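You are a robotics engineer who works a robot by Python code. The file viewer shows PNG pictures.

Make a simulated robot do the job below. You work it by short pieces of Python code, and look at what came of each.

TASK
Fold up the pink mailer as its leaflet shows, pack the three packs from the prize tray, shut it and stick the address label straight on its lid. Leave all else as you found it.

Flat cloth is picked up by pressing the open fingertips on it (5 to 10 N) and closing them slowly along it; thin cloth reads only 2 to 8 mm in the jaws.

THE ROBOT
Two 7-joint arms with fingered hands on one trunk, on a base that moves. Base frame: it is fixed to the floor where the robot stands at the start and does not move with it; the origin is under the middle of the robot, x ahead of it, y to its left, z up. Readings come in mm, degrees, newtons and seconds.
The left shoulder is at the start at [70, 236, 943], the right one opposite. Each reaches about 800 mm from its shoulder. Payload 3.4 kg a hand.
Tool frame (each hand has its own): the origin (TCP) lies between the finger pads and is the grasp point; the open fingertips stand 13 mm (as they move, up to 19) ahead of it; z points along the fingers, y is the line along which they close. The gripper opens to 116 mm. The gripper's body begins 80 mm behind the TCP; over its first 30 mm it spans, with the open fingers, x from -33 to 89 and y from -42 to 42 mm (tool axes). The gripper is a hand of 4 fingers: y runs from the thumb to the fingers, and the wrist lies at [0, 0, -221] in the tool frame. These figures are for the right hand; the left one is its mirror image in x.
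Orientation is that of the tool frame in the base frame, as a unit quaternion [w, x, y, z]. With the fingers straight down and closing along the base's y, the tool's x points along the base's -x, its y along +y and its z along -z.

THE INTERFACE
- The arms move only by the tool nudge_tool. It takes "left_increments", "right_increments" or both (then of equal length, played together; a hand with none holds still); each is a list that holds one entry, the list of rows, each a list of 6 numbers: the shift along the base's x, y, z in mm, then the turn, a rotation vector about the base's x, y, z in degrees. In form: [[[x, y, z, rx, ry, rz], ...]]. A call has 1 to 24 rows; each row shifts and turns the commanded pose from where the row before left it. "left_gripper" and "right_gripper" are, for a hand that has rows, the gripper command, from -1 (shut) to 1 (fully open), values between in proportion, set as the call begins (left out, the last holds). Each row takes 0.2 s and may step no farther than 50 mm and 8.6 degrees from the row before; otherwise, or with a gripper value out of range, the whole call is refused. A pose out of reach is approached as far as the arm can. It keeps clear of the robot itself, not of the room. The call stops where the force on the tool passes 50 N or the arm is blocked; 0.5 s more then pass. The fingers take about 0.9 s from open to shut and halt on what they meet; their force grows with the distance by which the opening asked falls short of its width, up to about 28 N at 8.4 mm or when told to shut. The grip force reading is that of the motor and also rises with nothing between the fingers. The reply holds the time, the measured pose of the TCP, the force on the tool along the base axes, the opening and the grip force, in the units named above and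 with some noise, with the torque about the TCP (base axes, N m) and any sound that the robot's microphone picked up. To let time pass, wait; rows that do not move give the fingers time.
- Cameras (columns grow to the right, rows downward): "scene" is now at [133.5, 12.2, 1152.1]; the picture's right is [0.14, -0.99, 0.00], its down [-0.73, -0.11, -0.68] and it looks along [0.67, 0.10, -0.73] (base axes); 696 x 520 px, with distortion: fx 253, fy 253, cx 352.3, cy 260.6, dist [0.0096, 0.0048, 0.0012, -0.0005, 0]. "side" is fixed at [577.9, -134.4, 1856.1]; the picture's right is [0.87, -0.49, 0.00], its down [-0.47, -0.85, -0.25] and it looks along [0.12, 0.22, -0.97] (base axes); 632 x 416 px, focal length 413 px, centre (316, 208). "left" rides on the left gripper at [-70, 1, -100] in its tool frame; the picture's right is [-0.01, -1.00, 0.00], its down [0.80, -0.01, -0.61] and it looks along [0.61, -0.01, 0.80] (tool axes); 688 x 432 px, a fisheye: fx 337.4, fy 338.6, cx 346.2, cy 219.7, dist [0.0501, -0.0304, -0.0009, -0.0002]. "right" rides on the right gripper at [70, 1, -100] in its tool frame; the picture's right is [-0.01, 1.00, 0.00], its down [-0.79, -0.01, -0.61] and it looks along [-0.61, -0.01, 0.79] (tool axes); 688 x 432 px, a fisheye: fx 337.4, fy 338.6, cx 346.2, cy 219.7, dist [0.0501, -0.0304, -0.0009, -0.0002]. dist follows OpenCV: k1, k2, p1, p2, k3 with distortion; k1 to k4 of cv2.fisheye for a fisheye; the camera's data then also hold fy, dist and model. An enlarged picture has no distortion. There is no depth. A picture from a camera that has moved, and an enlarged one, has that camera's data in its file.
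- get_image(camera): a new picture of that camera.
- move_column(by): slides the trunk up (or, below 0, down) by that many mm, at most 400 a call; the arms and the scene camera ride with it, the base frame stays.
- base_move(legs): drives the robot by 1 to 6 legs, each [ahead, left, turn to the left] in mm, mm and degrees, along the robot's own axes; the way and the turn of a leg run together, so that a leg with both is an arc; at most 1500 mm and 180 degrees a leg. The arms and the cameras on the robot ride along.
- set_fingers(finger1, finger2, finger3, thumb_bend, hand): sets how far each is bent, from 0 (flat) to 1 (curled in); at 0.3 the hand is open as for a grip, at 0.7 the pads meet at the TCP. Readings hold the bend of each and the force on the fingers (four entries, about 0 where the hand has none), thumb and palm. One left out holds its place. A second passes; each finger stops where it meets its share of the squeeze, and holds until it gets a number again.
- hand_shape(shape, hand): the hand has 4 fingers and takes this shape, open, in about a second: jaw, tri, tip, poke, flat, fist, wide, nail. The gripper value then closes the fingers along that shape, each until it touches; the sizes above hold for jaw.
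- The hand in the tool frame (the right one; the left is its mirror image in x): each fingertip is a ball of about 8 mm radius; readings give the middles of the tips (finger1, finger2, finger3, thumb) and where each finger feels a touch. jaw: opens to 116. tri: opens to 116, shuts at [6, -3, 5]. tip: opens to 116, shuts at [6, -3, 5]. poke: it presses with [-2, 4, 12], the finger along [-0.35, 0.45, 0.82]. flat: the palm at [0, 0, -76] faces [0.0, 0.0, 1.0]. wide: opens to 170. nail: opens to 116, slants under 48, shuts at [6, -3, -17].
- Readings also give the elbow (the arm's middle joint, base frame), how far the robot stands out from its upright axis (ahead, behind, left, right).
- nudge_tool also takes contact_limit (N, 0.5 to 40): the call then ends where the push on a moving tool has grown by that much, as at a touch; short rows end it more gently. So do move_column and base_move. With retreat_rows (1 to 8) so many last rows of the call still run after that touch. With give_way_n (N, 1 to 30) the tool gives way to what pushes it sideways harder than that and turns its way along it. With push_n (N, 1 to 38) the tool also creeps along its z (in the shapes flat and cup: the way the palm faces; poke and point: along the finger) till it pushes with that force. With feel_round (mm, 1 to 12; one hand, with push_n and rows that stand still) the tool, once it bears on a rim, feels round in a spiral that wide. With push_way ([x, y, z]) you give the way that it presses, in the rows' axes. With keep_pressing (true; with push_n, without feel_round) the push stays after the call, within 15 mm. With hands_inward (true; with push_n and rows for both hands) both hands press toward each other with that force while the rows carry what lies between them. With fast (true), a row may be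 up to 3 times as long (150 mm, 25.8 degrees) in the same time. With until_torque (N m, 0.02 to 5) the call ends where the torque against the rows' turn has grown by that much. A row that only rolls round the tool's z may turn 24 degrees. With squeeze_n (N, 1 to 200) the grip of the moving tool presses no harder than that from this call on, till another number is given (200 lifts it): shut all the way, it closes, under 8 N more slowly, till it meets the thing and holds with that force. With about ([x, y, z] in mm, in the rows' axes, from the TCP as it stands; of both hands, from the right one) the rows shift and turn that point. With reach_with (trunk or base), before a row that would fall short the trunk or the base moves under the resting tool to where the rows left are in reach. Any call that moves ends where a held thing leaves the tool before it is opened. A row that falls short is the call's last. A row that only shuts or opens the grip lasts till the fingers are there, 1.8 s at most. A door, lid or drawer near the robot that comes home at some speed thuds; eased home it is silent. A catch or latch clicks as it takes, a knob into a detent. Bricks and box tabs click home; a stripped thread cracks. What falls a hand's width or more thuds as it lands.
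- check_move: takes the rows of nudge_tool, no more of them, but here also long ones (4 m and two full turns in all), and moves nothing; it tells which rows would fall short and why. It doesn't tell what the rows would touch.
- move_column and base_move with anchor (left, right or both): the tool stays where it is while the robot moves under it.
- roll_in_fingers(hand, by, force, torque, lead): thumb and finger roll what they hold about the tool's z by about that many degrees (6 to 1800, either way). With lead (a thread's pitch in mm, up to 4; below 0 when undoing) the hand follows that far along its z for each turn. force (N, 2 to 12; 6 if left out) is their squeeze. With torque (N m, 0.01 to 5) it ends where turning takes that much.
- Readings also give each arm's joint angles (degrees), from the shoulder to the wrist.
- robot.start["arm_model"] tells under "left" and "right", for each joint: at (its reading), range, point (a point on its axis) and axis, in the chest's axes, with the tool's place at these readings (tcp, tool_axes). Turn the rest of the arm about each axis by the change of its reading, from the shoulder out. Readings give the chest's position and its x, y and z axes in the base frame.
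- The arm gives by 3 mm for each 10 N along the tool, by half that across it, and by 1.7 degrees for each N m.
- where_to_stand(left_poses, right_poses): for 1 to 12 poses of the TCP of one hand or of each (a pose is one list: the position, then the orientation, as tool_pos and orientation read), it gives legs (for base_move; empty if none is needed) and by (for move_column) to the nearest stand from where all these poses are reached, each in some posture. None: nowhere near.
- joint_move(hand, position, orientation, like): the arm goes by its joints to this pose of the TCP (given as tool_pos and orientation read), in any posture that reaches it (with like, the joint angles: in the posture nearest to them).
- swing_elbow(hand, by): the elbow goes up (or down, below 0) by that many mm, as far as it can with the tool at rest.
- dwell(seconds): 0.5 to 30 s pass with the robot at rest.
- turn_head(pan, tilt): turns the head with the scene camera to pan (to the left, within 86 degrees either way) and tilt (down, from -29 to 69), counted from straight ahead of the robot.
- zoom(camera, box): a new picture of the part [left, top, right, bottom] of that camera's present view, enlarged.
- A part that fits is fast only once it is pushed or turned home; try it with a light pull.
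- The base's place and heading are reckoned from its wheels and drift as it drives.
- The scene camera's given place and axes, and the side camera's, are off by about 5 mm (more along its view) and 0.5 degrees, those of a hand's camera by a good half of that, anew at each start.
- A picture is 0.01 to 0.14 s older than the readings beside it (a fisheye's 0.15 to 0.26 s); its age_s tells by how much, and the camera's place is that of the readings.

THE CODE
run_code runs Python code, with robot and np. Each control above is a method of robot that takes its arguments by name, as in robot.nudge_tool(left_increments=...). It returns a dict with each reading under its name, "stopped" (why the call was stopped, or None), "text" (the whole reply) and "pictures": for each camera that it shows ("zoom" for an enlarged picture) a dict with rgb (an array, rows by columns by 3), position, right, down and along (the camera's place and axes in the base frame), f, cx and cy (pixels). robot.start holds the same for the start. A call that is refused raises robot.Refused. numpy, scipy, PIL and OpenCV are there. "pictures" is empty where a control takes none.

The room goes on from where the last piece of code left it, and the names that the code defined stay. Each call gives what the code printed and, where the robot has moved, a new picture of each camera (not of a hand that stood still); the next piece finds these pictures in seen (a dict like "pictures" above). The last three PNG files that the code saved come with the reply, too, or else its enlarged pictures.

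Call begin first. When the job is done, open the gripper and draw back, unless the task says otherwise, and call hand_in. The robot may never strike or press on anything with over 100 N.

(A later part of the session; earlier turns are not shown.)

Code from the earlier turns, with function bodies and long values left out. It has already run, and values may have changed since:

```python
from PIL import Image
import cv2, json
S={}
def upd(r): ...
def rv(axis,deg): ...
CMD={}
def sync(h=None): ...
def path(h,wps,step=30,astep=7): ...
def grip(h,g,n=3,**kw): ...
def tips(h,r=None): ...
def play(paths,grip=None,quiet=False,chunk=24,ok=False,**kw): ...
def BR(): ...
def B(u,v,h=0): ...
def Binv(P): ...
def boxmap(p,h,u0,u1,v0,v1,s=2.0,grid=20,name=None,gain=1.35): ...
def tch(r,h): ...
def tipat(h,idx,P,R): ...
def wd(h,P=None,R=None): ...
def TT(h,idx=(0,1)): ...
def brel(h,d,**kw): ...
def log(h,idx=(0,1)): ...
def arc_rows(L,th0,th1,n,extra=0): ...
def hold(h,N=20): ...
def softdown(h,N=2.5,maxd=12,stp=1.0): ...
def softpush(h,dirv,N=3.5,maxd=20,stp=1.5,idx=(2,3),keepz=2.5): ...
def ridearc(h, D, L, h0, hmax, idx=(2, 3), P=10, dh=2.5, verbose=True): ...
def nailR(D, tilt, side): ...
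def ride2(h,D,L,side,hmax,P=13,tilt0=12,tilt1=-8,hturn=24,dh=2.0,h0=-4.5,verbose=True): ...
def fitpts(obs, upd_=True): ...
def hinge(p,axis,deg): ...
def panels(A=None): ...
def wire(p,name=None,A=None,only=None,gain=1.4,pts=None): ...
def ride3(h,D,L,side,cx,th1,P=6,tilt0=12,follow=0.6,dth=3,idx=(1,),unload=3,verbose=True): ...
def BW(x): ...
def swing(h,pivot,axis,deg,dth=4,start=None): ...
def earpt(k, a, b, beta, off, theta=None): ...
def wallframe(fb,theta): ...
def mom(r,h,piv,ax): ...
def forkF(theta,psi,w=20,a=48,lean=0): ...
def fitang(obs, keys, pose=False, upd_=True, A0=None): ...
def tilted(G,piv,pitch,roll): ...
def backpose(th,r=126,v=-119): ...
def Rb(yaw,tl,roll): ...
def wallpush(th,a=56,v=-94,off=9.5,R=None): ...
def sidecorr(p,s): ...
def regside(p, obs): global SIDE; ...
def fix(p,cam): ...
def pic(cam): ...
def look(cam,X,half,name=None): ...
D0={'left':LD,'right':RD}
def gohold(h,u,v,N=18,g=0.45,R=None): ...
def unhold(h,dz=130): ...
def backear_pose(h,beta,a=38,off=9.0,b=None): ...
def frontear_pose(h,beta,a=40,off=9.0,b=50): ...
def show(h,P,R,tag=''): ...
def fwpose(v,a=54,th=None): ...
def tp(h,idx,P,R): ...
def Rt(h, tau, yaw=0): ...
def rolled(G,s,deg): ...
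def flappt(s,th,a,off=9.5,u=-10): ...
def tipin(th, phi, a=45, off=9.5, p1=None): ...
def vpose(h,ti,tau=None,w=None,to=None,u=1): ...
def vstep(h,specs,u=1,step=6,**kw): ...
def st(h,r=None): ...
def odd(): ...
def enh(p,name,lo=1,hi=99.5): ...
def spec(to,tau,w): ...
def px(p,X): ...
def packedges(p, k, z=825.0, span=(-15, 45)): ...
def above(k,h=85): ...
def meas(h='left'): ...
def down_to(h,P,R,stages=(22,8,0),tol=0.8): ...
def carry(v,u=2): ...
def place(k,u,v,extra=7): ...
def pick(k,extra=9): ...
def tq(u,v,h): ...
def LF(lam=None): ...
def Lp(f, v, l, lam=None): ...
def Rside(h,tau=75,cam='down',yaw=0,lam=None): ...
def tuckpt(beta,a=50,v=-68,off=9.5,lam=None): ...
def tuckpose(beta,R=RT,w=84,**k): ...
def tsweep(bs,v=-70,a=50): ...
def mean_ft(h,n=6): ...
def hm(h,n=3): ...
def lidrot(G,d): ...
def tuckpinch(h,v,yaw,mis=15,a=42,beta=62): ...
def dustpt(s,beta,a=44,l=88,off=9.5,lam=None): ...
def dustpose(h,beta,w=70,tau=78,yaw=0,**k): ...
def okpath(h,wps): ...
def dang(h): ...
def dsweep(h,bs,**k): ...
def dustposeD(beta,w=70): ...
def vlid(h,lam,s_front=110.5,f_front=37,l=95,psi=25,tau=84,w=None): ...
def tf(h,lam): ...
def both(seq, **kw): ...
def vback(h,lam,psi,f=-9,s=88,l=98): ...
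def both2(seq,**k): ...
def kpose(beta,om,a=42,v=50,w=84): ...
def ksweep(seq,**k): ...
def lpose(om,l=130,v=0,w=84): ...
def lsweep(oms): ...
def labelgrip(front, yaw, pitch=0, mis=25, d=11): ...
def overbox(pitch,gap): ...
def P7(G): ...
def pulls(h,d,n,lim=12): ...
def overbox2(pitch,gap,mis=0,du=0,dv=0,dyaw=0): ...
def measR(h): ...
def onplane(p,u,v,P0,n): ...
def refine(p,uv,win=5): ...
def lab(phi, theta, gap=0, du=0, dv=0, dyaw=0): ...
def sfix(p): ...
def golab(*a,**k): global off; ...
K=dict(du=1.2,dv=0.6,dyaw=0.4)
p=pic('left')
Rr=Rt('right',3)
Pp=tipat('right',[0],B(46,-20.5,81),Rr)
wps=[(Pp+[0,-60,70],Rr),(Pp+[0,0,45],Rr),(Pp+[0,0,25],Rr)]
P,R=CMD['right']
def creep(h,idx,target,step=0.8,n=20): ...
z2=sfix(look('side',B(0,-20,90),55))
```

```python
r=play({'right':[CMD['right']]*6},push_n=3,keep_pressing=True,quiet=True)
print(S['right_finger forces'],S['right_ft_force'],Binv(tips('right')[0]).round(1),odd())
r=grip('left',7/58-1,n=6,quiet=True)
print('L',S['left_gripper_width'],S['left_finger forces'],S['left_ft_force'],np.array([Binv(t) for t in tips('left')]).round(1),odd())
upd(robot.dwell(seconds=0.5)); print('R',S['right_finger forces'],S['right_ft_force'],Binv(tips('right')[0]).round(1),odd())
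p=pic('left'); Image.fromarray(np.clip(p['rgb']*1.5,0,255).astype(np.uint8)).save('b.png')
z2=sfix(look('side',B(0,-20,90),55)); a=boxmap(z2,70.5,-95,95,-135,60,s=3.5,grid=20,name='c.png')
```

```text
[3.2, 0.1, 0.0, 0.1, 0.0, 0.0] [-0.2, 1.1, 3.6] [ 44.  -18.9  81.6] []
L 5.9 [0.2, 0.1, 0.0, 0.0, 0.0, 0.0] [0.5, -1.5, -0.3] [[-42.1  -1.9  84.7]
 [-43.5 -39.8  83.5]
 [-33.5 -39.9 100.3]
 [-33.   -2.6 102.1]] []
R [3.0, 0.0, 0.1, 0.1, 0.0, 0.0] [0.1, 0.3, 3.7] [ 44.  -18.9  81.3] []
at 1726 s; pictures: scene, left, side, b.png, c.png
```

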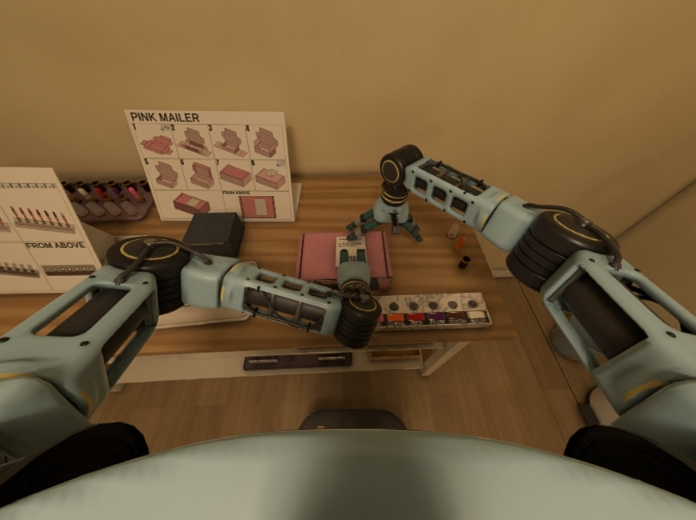

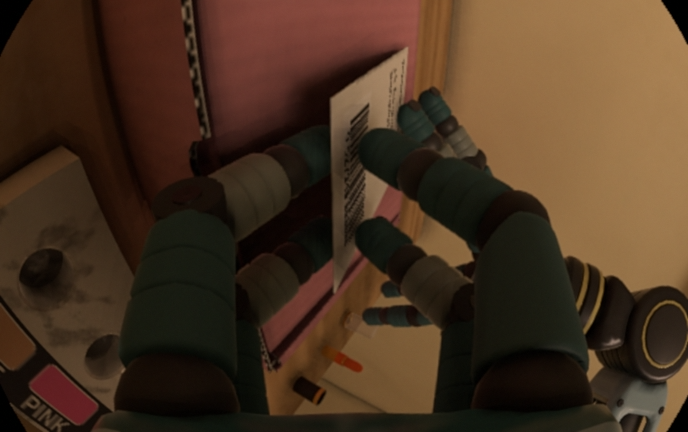

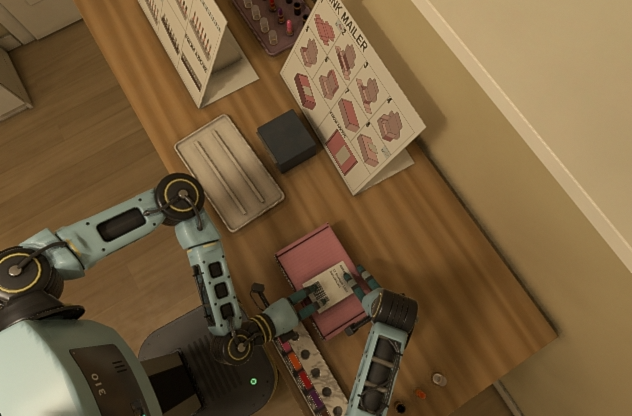

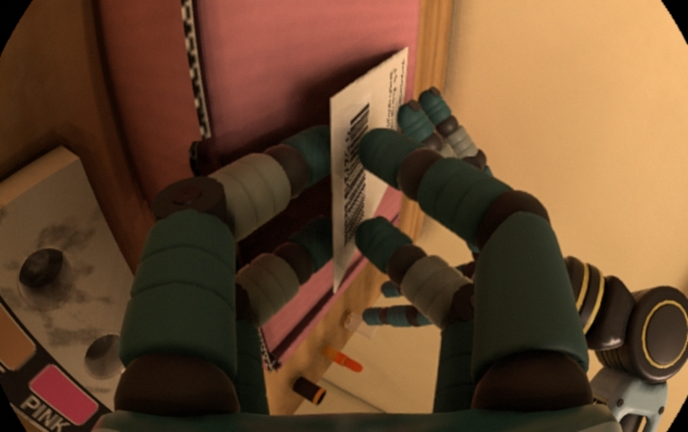

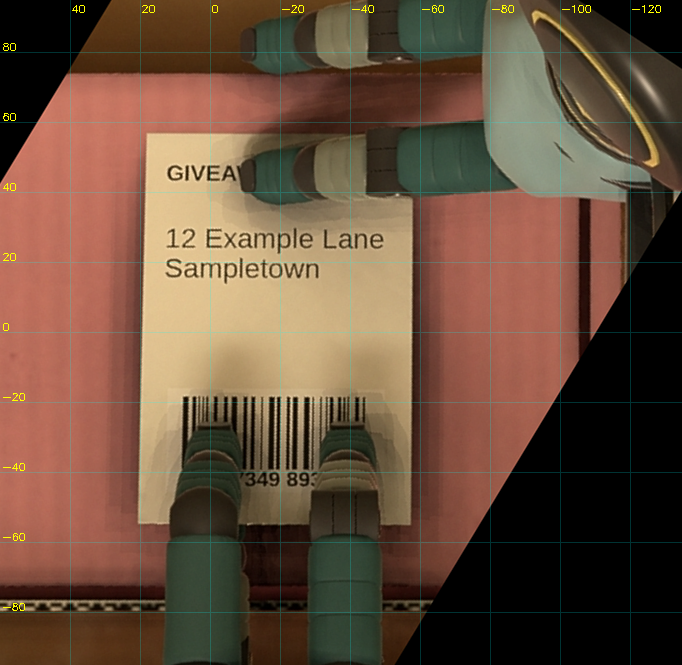

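```python
P,R=CMD['left']
for k in (8,16,26):
    r=play({'left':path('left',[(P+BR().apply([-k,0,-1.0]),R)],step=1.0)},quiet=True)
    print(k,'L',S['left_finger forces'],S['left_ft_force'],np.array([Binv(t) for t in tips('left')[:2]]).round(1).tolist(),'R',S['right_finger forces'][0],Binv(tips('right')[0]).round(1),odd())
upd(robot.dwell(seconds=1.0)); print('R',S['right_finger forces'],S['right_ft_force'],Binv(tips('right')[0]).round(1),odd())
p=pic('left'); Image.fromarray(np.clip(p['rgb']*1.5,0,255).astype(np.uint8)).save('b.png')
z2=sfix(look('side',B(0,-20,90),55)); a=boxmap(z2,69.5,-95,95,-135,60,s=3.5,grid=20,name='c.png')
```

```text
8 L [0.2, 0.0, 0.0, 0.0, 0.1, 0.1] [0.0, 0.6, 0.5] [[-51.3, -0.9, 84.9], [-51.7, -38.8, 83.4]] R 2.2 [ 46.1 -19.2  78.9] []
16 L [0.2, 0.1, 0.0, 0.0, 0.0, 0.0] [-0.6, -0.7, -0.1] [[-60.6, -1.1, 84.3], [-60.9, -39.0, 82.8]] R 2.7 [ 43.3 -19.3  79.7] []
26 L [0.0, 0.1, 0.1, 0.0, 0.1, 0.0] [0.3, -1.1, -1.0] [[-73.1, -0.4, 83.7], [-71.9, -39.8, 82.7]] R 1.3 [ 45.1 -17.5  76.8] []
R [4.6, 0.1, 0.0, 0.1, 0.0, 0.1] [1.1, 2.9, 5.5] [ 44.6 -18.2  77.2] []
at 1734 s; pictures: scene, left, side, b.png, c.png
```

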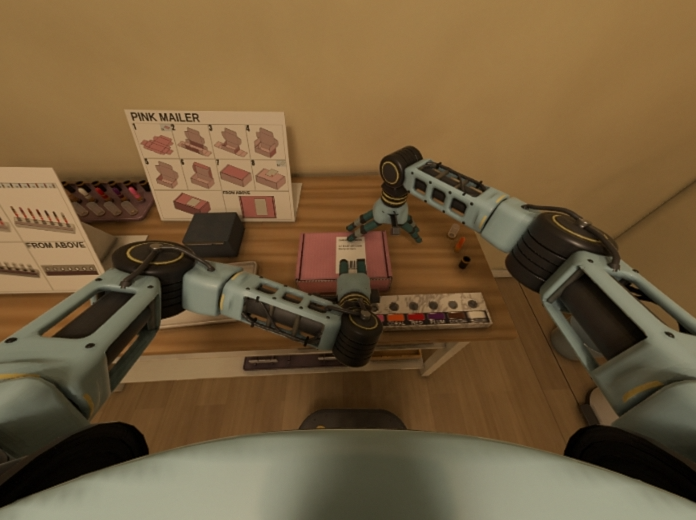

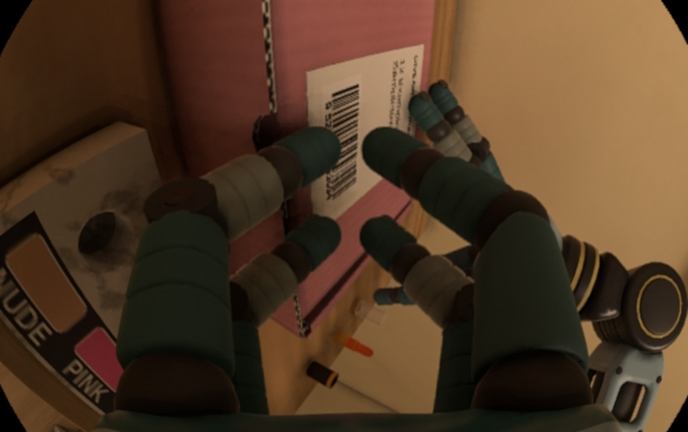

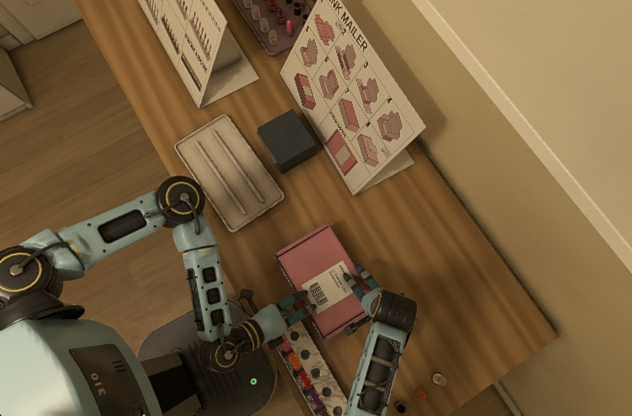

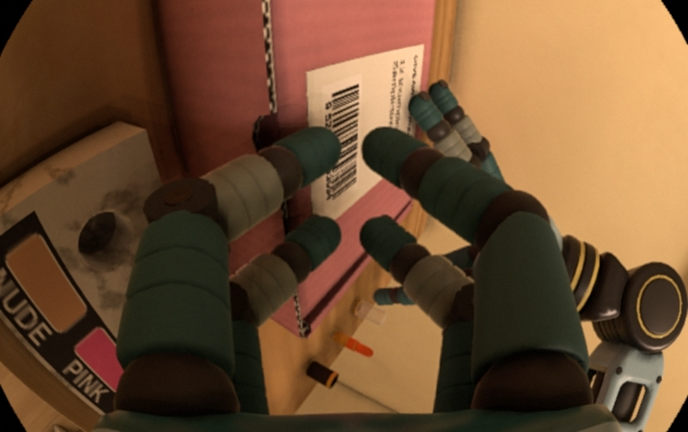

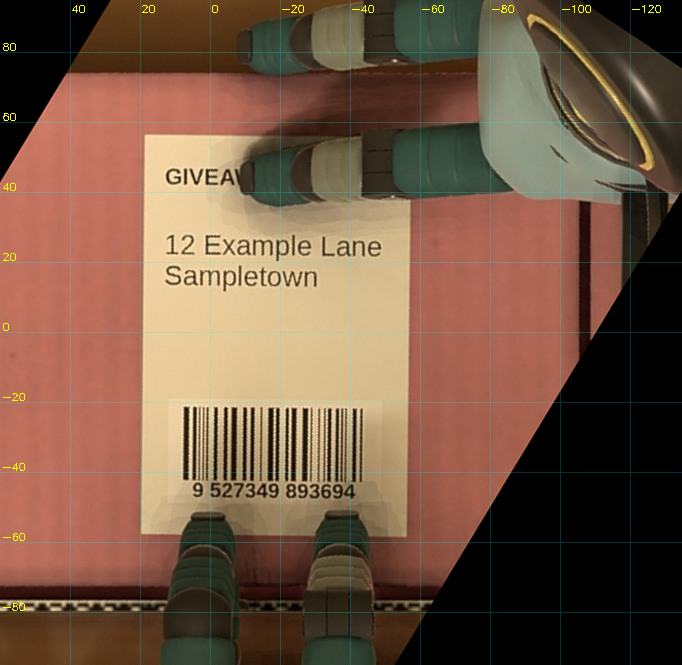

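```python
P,R=CMD['left']
wps=[(P+[-15,0,25],R),(P+[-15,20,90],R),(np.array([560,200,1000.]),R)]
if okpath('left',wps): r=play({'left':path('left',wps,step=18)},quiet=True)
print('R',S['right_finger forces'],S['right_ft_force'],Binv(tips('right')[0]).round(1),odd())
sync('right')
r=play({'right':[CMD['right']]*12},push_n=8,quiet=True)
print('R',S['right_finger forces'],S['right_ft_force'],Binv(tips('right')[0]).round(1),odd())
print(r['text'][-600:])
z1=look('scene',B(0,-20,70),85,'a.png')
z2=sfix(look('side',B(0,-20,70),60)); a=boxmap(z2,69.5,-95,95,-135,60,s=3.5,grid=20,name='c.png')
```

```text
left left hand would fall short: row 3 (row 3: joint 4 at its end (1 is at the shoulder); short by 191.0 mm and 0.0 degrees; the last pose is in reach with the trunk moved by 100.0 mm; with reach_with the robot looks for a place from which the rows are in reach)
R [4.6, 0.1, 0.0, 0.1, 0.0, 0.1] [1.1, 2.9, 5.5] [ 44.6 -18.2  77.2] []
R [8.6, 0.0, 0.0, 0.0, 0.1, 0.0] [0.3, 1.0, 8.2] [ 44.  -18.1  75.3] []
ght_fingertips: [[19.0, 93.7, -12.9], [-18.8, 94.8, -13.8], [-19.3, -92.6, -10.5], [19.3, -92.0, -11.5]]
right_touch: [[17.7, 94.1, -8.1], -, -, -]
right_joint angles: [70.8, 13.6, -78.0, 55.4, 74.1, -82.6, -52.0]
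right_elbow: [444.7, -372.8, 1110.1]
right joints allow a turn about the tool's z of: [230.0, -120.0]
trunk travel left (down, up): [-701.0, 239.0]
robot x, y, heading: [118.0, -93.6, -0.9]
stands out: [628.0, 263.0, 351.0, 345.0]
chest position: [121.8, -94.9, 1194.5]
chest axes: [[0.9999, -0.0106, -0.0019], [0.0106, 0.9999, 0.0], [0.0019, -0.0001, 1.0]]
head pan, tilt: [-0.1, 55.0]
at 1737 s; pictures: scene, side, a.png, c.png
```

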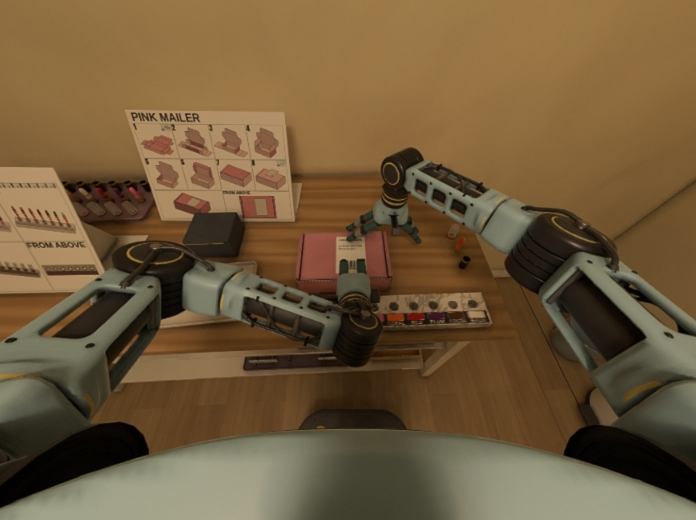

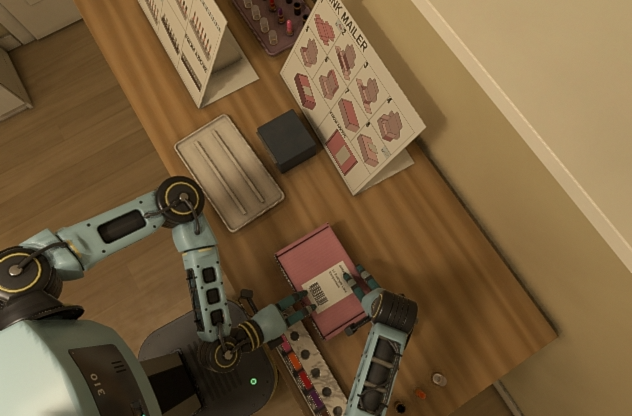

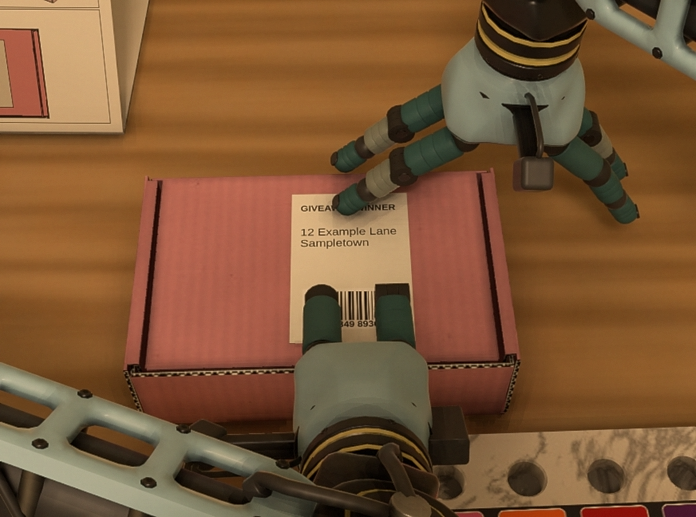

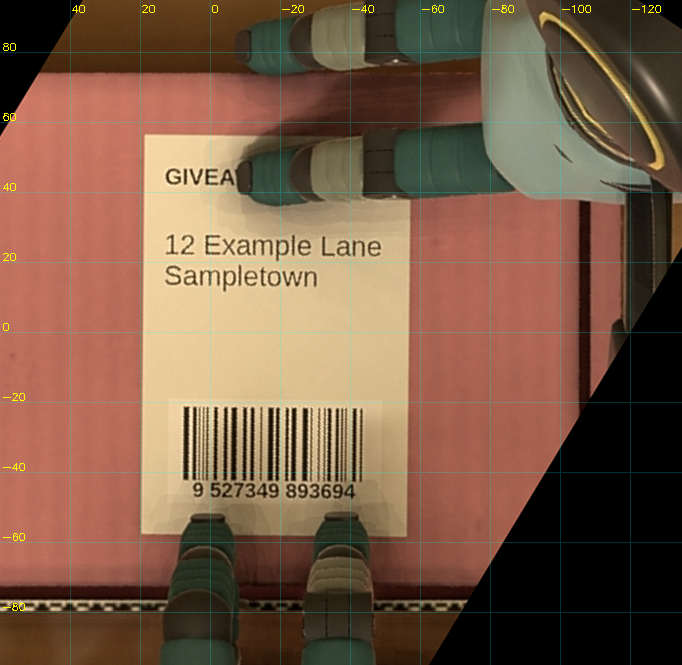

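```python
P,R=CMD['left']
wps=[(P+[-5,0,25],R),(P+[10,10,80],R),(np.array([595,80,965.]),R),(np.array([625,220,965.]),R)]
if okpath('left',wps): r=play({'left':path('left',wps,step=18)},quiet=True)
sync('right'); P,R=CMD['right']
r=play({'right':path('right',[(P+[0,0,20],R)],step=4)},quiet=True); upd(robot.dwell(seconds=0.5))
print('R',S['right_finger forces'],S['right_ft_force'],Binv(tips('right')[0]).round(1),odd())
z1=look('scene',B(0,-20,70),85,'a.png')
z2=sfix(look('side',B(0,-20,70),60)); a=boxmap(z2,69.5,-95,95,-135,60,s=3.5,grid=20,name='c.png')
```

```text
left every row is in reach
R [0.0, 0.0, 0.0, 0.0, 0.0, 0.0] [-0.5, -0.4, -0.7] [ 44.8 -17.9  88.7] []
at 1746 s; pictures: scene, right, left, side, a.png, c.png
```

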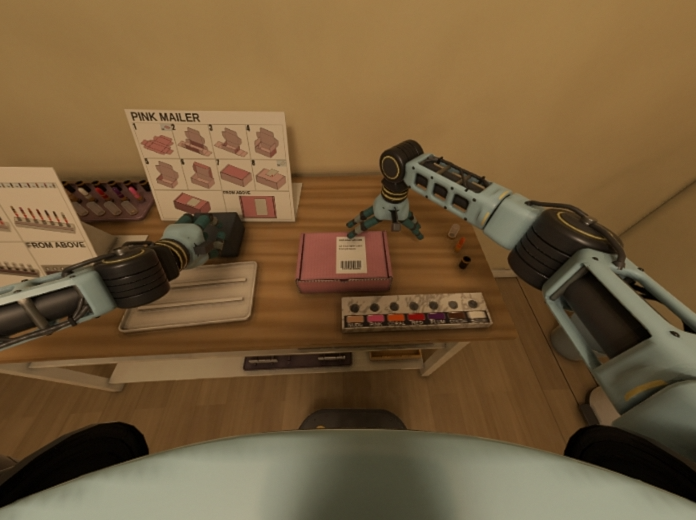

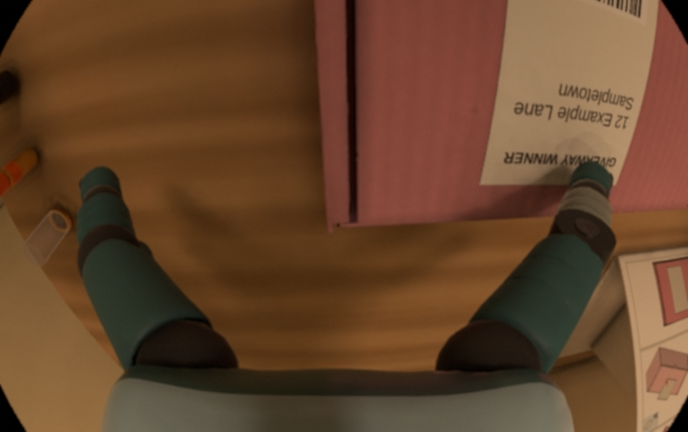

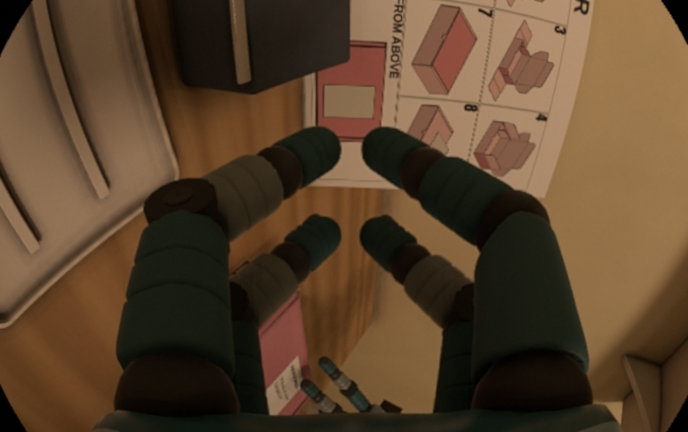

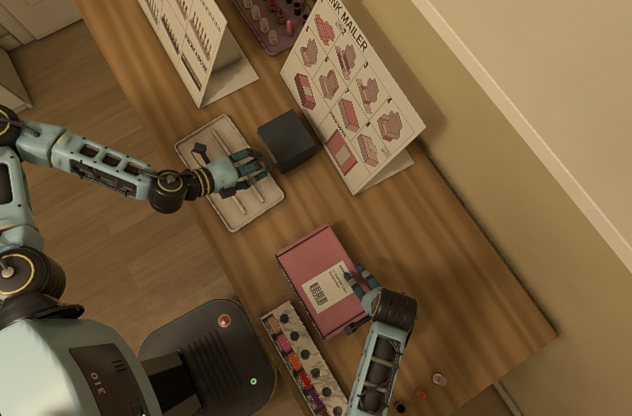

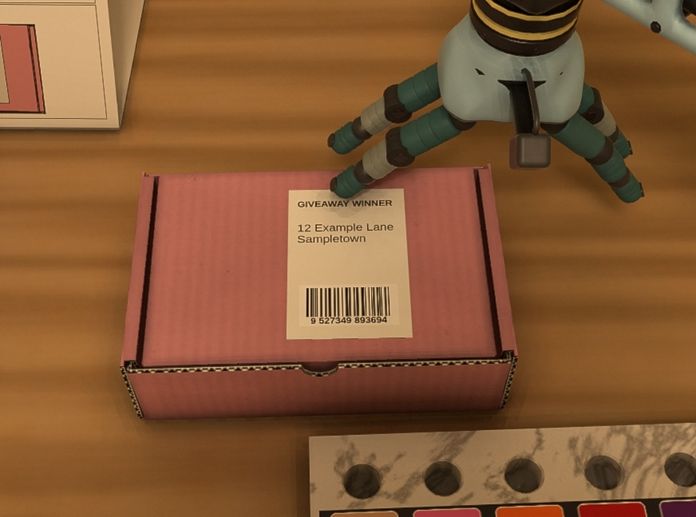

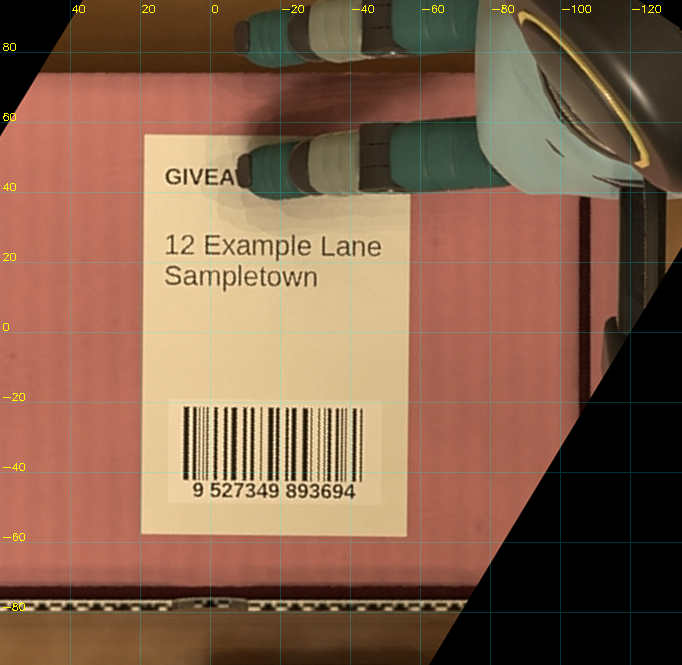

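```python
Rr=Rt('right',3)
def press(u,v,N=8,rows=10):
    Pp=tipat('right',[0,1],B(u,v,78),Rr)
    off=CMD['right'][0]-meas('right')
    play({'right':path('right',[(Pp+[0,0,14]+off,Rr),(Pp+[0,0,3]+off,Rr)],step=8)},quiet=True)
    r=play({'right':[CMD['right']]*rows},push_n=N,quiet=True)
    print((u,v),S['right_finger forces'][:2],S['right_ft_force'],np.array([Binv(t) for t in tips('right')[:2]]).round(1).tolist(),odd())
    sync('right'); P,R=CMD['right']
    play({'right':path('right',[(P+[0,0,22],Rr)],step=6)},quiet=True); upd(robot.dwell(seconds=0.5))
    print('   up',Binv(tips('right')[0]).round(1),S['right_finger forces'][:2])
press(0,-19,8,14)
z1=look('scene',B(0,-20,70),85,'a.png')
```

```text
(0, -19) [1.4, 5.6] [-0.1, 0.0, 6.9] [[-18.4, -18.8, 76.3], [19.5, -18.5, 76.3]] []
   up [-19.7 -20.1  93.2] [0.0, 0.1]
at 1753 s; pictures: scene, right, side, a.png
```

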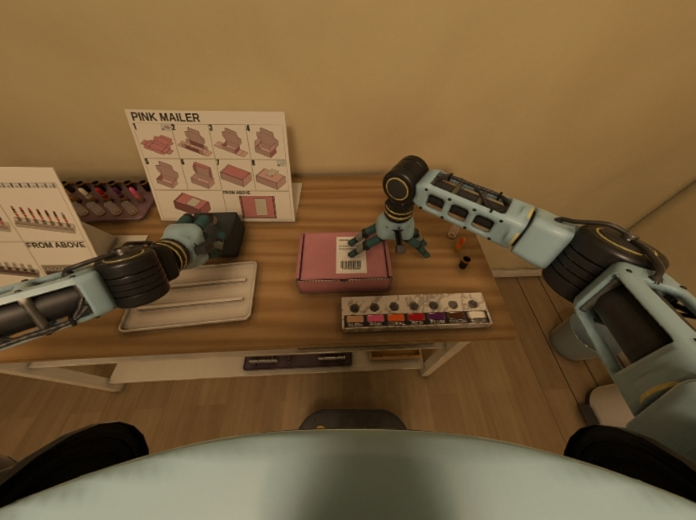

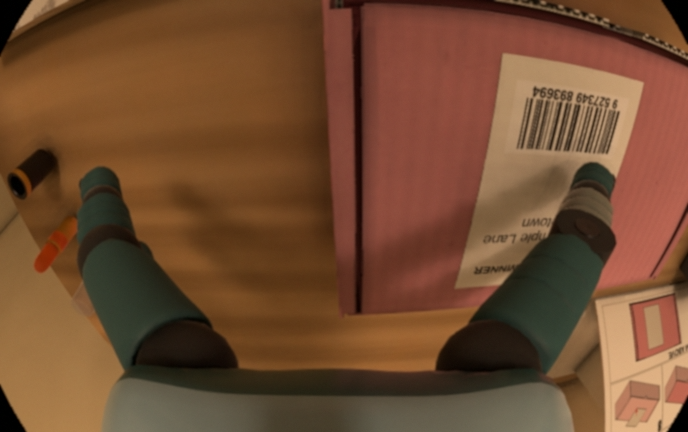

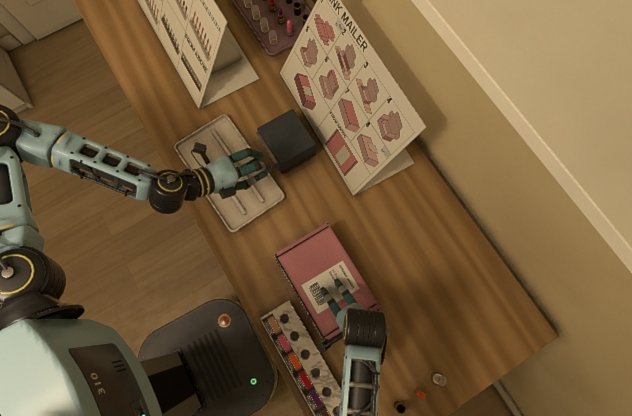

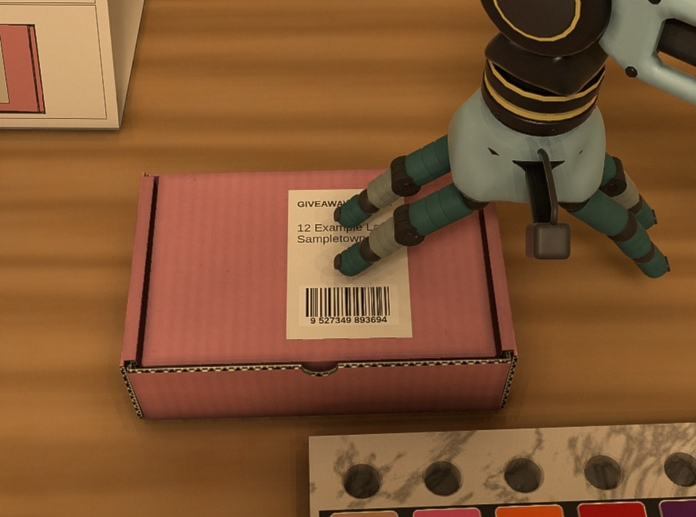

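```python
Rr=BR()*rv([0,1,0],-1.8)*BR().inv()*Rt('right',3)
for u,v,N in ((-28,-19,9),(-28,7,9),(-28,-45,9),(27,-45,10),(27,7,10),(0,-19,12)):
    press(u,v,N,14)
z1=look('scene',B(0,-20,70),85,'a.png')
z2=sfix(look('side',B(0,-20,70),60)); a=boxmap(z2,69.5,-95,95,-135,60,s=3.5,grid=20,name='c.png')
```

```text
(-28, -19) [5.5, 2.9] [-1.1, -1.3, 8.1] [[-43.1, -15.9, 73.4], [-5.2, -14.4, 75.4]] []
   up [-44.4 -16.9  89.4] [0.1, 0.0]
(-28, 7) [3.0, 5.3] [-0.6, -1.2, 8.8] [[-45.6, 8.2, 74.2], [-7.8, 8.3, 75.7]] []
   up [-45.6   7.1  90.5] [0.0, 0.0]
(-28, -45) [6.2, 4.6] [-0.9, 1.8, 11.3] [[-46.3, -43.2, 72.4], [-9.4, -43.6, 74.9]] []
   up [-46.6 -44.1  88.3] [0.1, 0.1]
(27, -45) [6.3, 3.9] [0.7, -1.7, 10.1] [[7.8, -42.8, 74.5], [46.8, -43.3, 76.8]] []
   up [  7.  -43.4  90.1] [0.0, 0.0]
(27, 7) [7.2, 3.7] [-0.5, 0.0, 10.8] [[8.6, 8.4, 75.8], [46.5, 8.6, 78.0]] []
   up [ 9.   6.4 88.4] [0.0, 0.0]
(0, -19) [5.5, 4.5] [-0.5, -3.8, 9.4] [[-18.3, -15.5, 75.5], [18.6, -15.4, 76.8]] []
   up [-18.9 -20.7  85.7] [0.0, 0.1]
at 1796 s; pictures: scene, side, a.png, c.png
```

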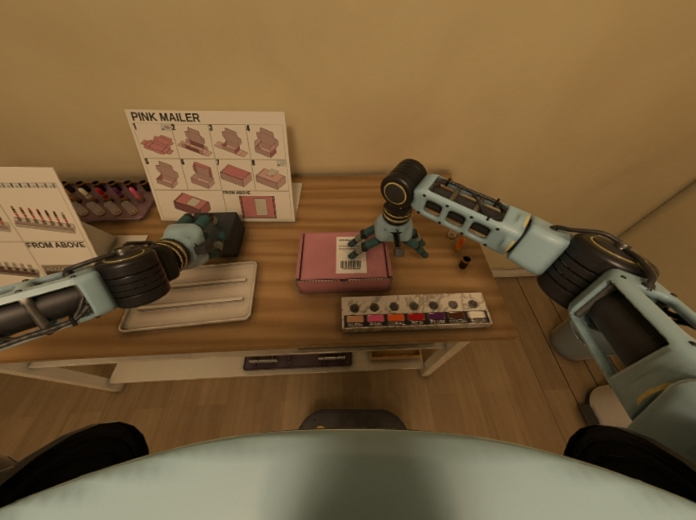

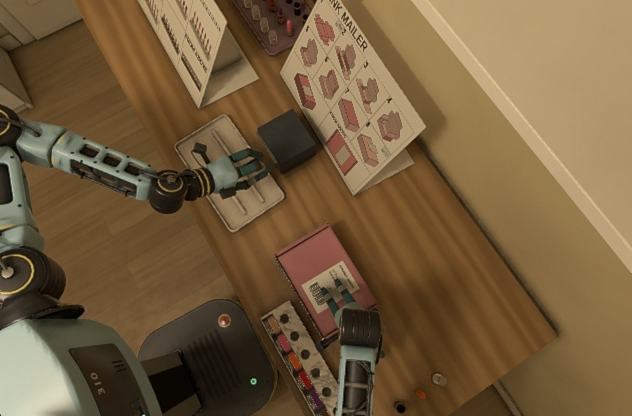

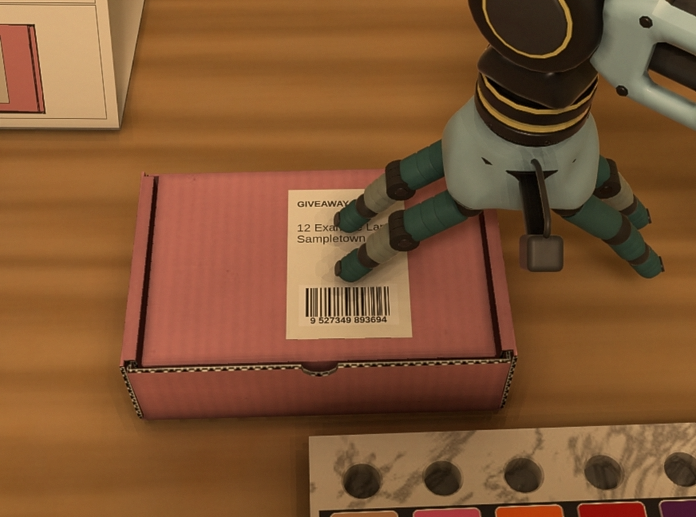

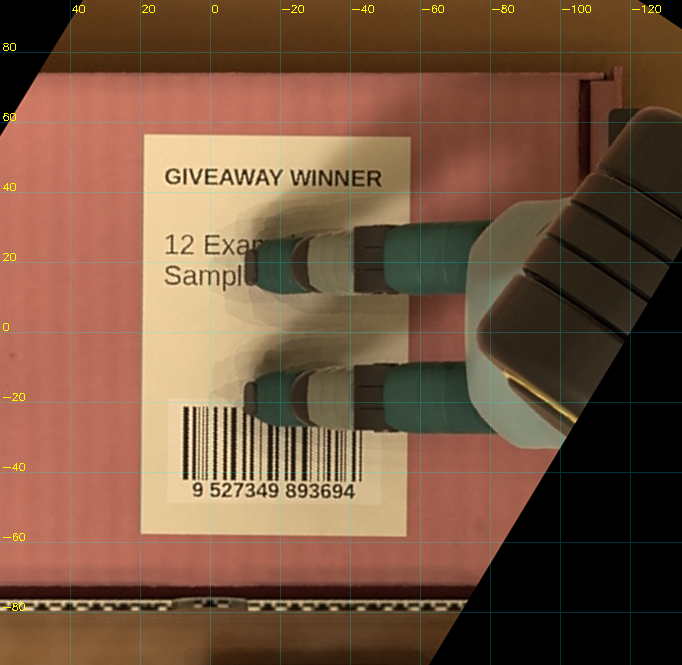

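```python
before=boxmap(sfix(look('side',B(0,-20,70),60)),69.5,-70,70,-75,35,s=5,grid=0)
Pp=tipat('right',[0,1],B(0,-15,78),Rr); off=CMD['right'][0]-meas('right')
play({'right':path('right',[(Pp+[0,0,3]+off,Rr)],step=4)},quiet=True)
r=play({'right':[CMD['right']]*10},push_n=2,quiet=True); print(S['right_finger forces'][:2],S['right_ft_force'],Binv(tips('right')[0]).round(1))
sync('right'); P,R=CMD['right']
r=play({'right':path('right',[(P+BR().apply([0,-8,0]),R)],step=0.6)},push_n=2,quiet=True); print(S['right_finger forces'][:2],S['right_ft_force'],Binv(tips('right')[0]).round(1))
sync('right'); P,R=CMD['right']
play({'right':path('right',[(P+[0,0,25],Rr),(P+[0,-20,90],Rr)],step=8)},quiet=True)
P,R=CMD['right']
wps=[(np.array([600,-290,995.]),BR()*D0['right'])]
if okpath('right',wps): play({'right':path('right',wps,step=20)},quiet=True)
upd(robot.dwell(seconds=1))
z2=sfix(look('side',B(0,-20,70),60))
after=boxmap(z2,69.5,-70,70,-75,35,s=5,grid=0)
Image.fromarray(np.hstack([before,after])).save('b.png')
z2=sfix(look('side',B(0,0,70),90)); a=boxmap(z2,69.5,-95,95,-135,135,s=3.2,grid=20,name='c.png')
z1=look('scene',B(0,0,60),85,'a.png')
```

```text
[1.1, 0.2] [0.0, -0.2, 1.1] [-18.8 -11.4  75.7]
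[0.5, 0.8] [0.2, 0.3, 0.9] [-19.7 -17.2  74.4]
right every row is in reach
at 1809 s; pictures: scene, right, side, b.png, c.png, a.png
```

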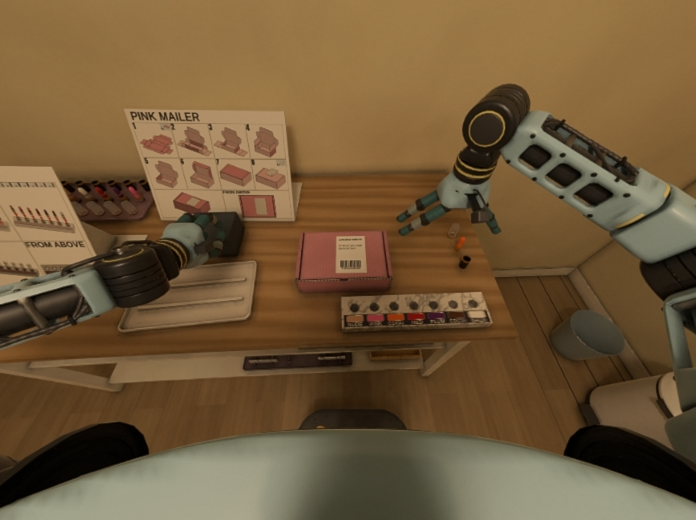

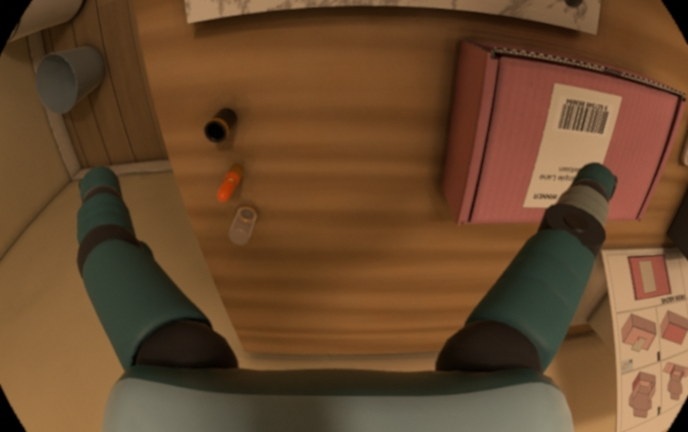

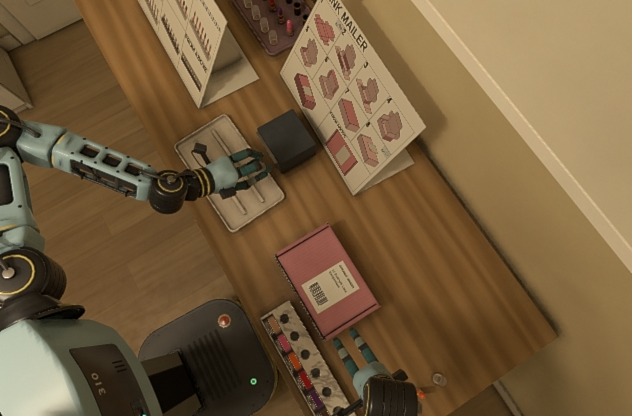

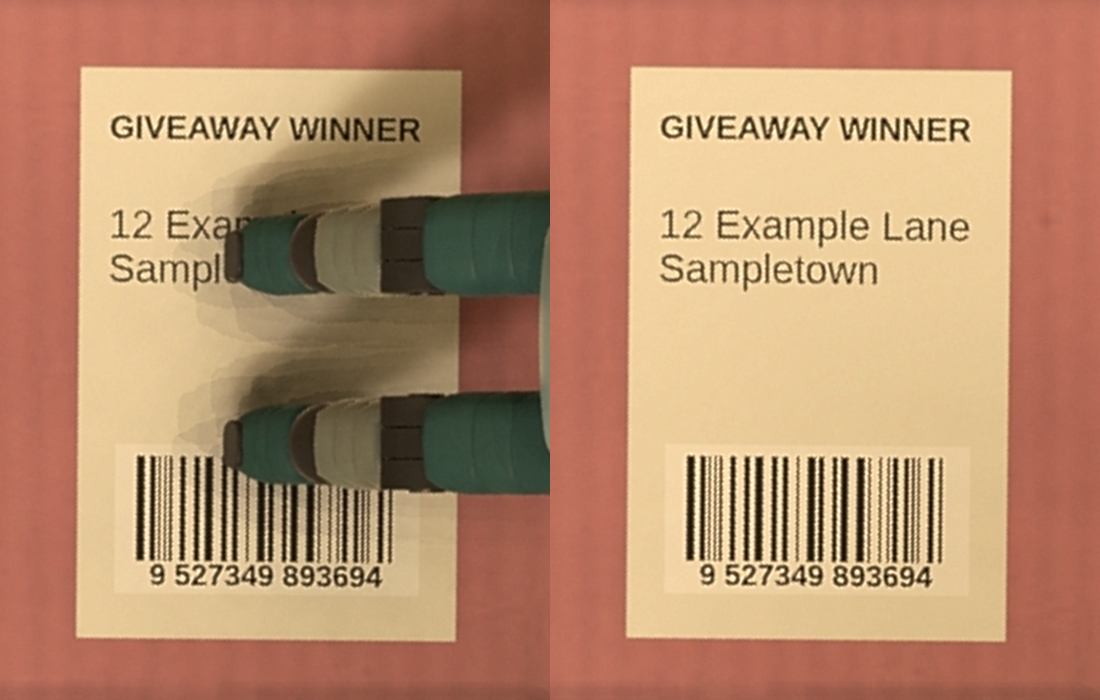

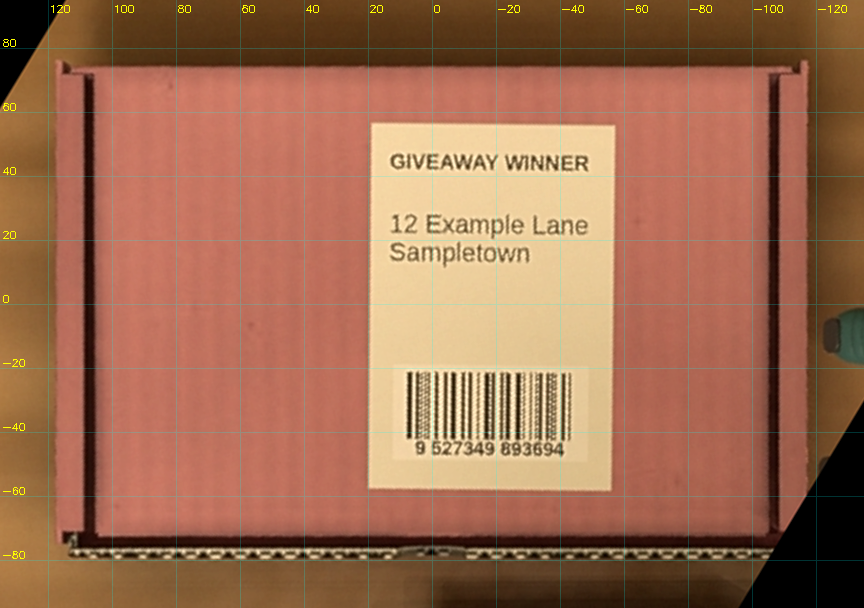

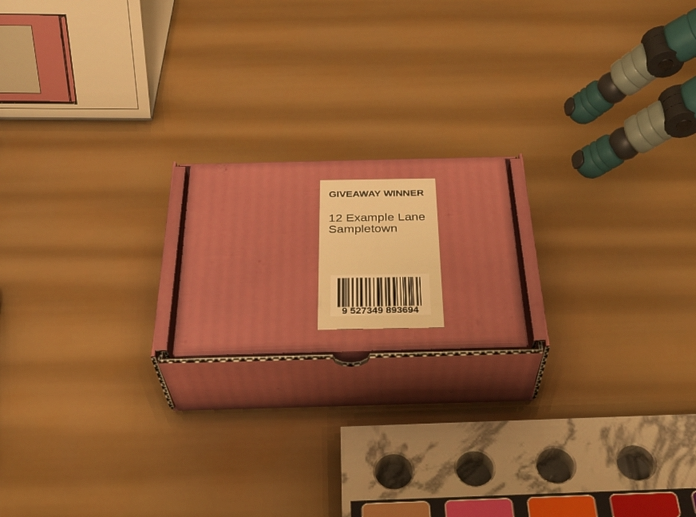

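```python
upd(robot.hand_shape(shape='jaw',hand='right'))
P,R=CMD['left']
wps=[(np.array([640,260,1000.]),R)]
if okpath('left',wps): play({'left':path('left',wps,step=15)},quiet=True)
grip('left',1,n=5,squeeze_n=200,quiet=True)
P,R=CMD['right']
wps=[(P+[-20,-30,30],R)]
if okpath('right',wps): play({'right':path('right',wps,step=15)},grip={'right':1},quiet=True)
upd(robot.dwell(seconds=10)); print(odd(),S['left_gripper_width'],S['right_gripper_width'],S['left_finger forces'],S['right_finger forces'])
s0=robot.start['pictures']['side']['rgb']; s1=robot.get_image(camera='side')['pictures']['side']['rgb']
im=np.vstack([s0,s1]); im=cv2.resize(np.clip(im*1.3,0,255).astype(np.uint8),None,fx=1.5,fy=1.5,interpolation=cv2.INTER_CUBIC); Image.fromarray(im).save('a.png')
Image.fromarray(cv2.resize(np.clip(np.abs(s0.astype(int)-s1)*3,0,255).astype(np.uint8),None,fx=1.5,fy=1.5)).save('b.png')
z1=look('scene',B(0,0,50),75,'c.png')
```

```text
left every row is in reach
right every row is in reach
[] 114.7 115.4 [0.1, 0.0, 0.1, 0.0, 0.0, 0.0] [0.0, 0.1, 0.0, 0.1, 0.0, 0.1]
at 1824 s; pictures: scene, right, left, side, a.png, b.png, c.png
```

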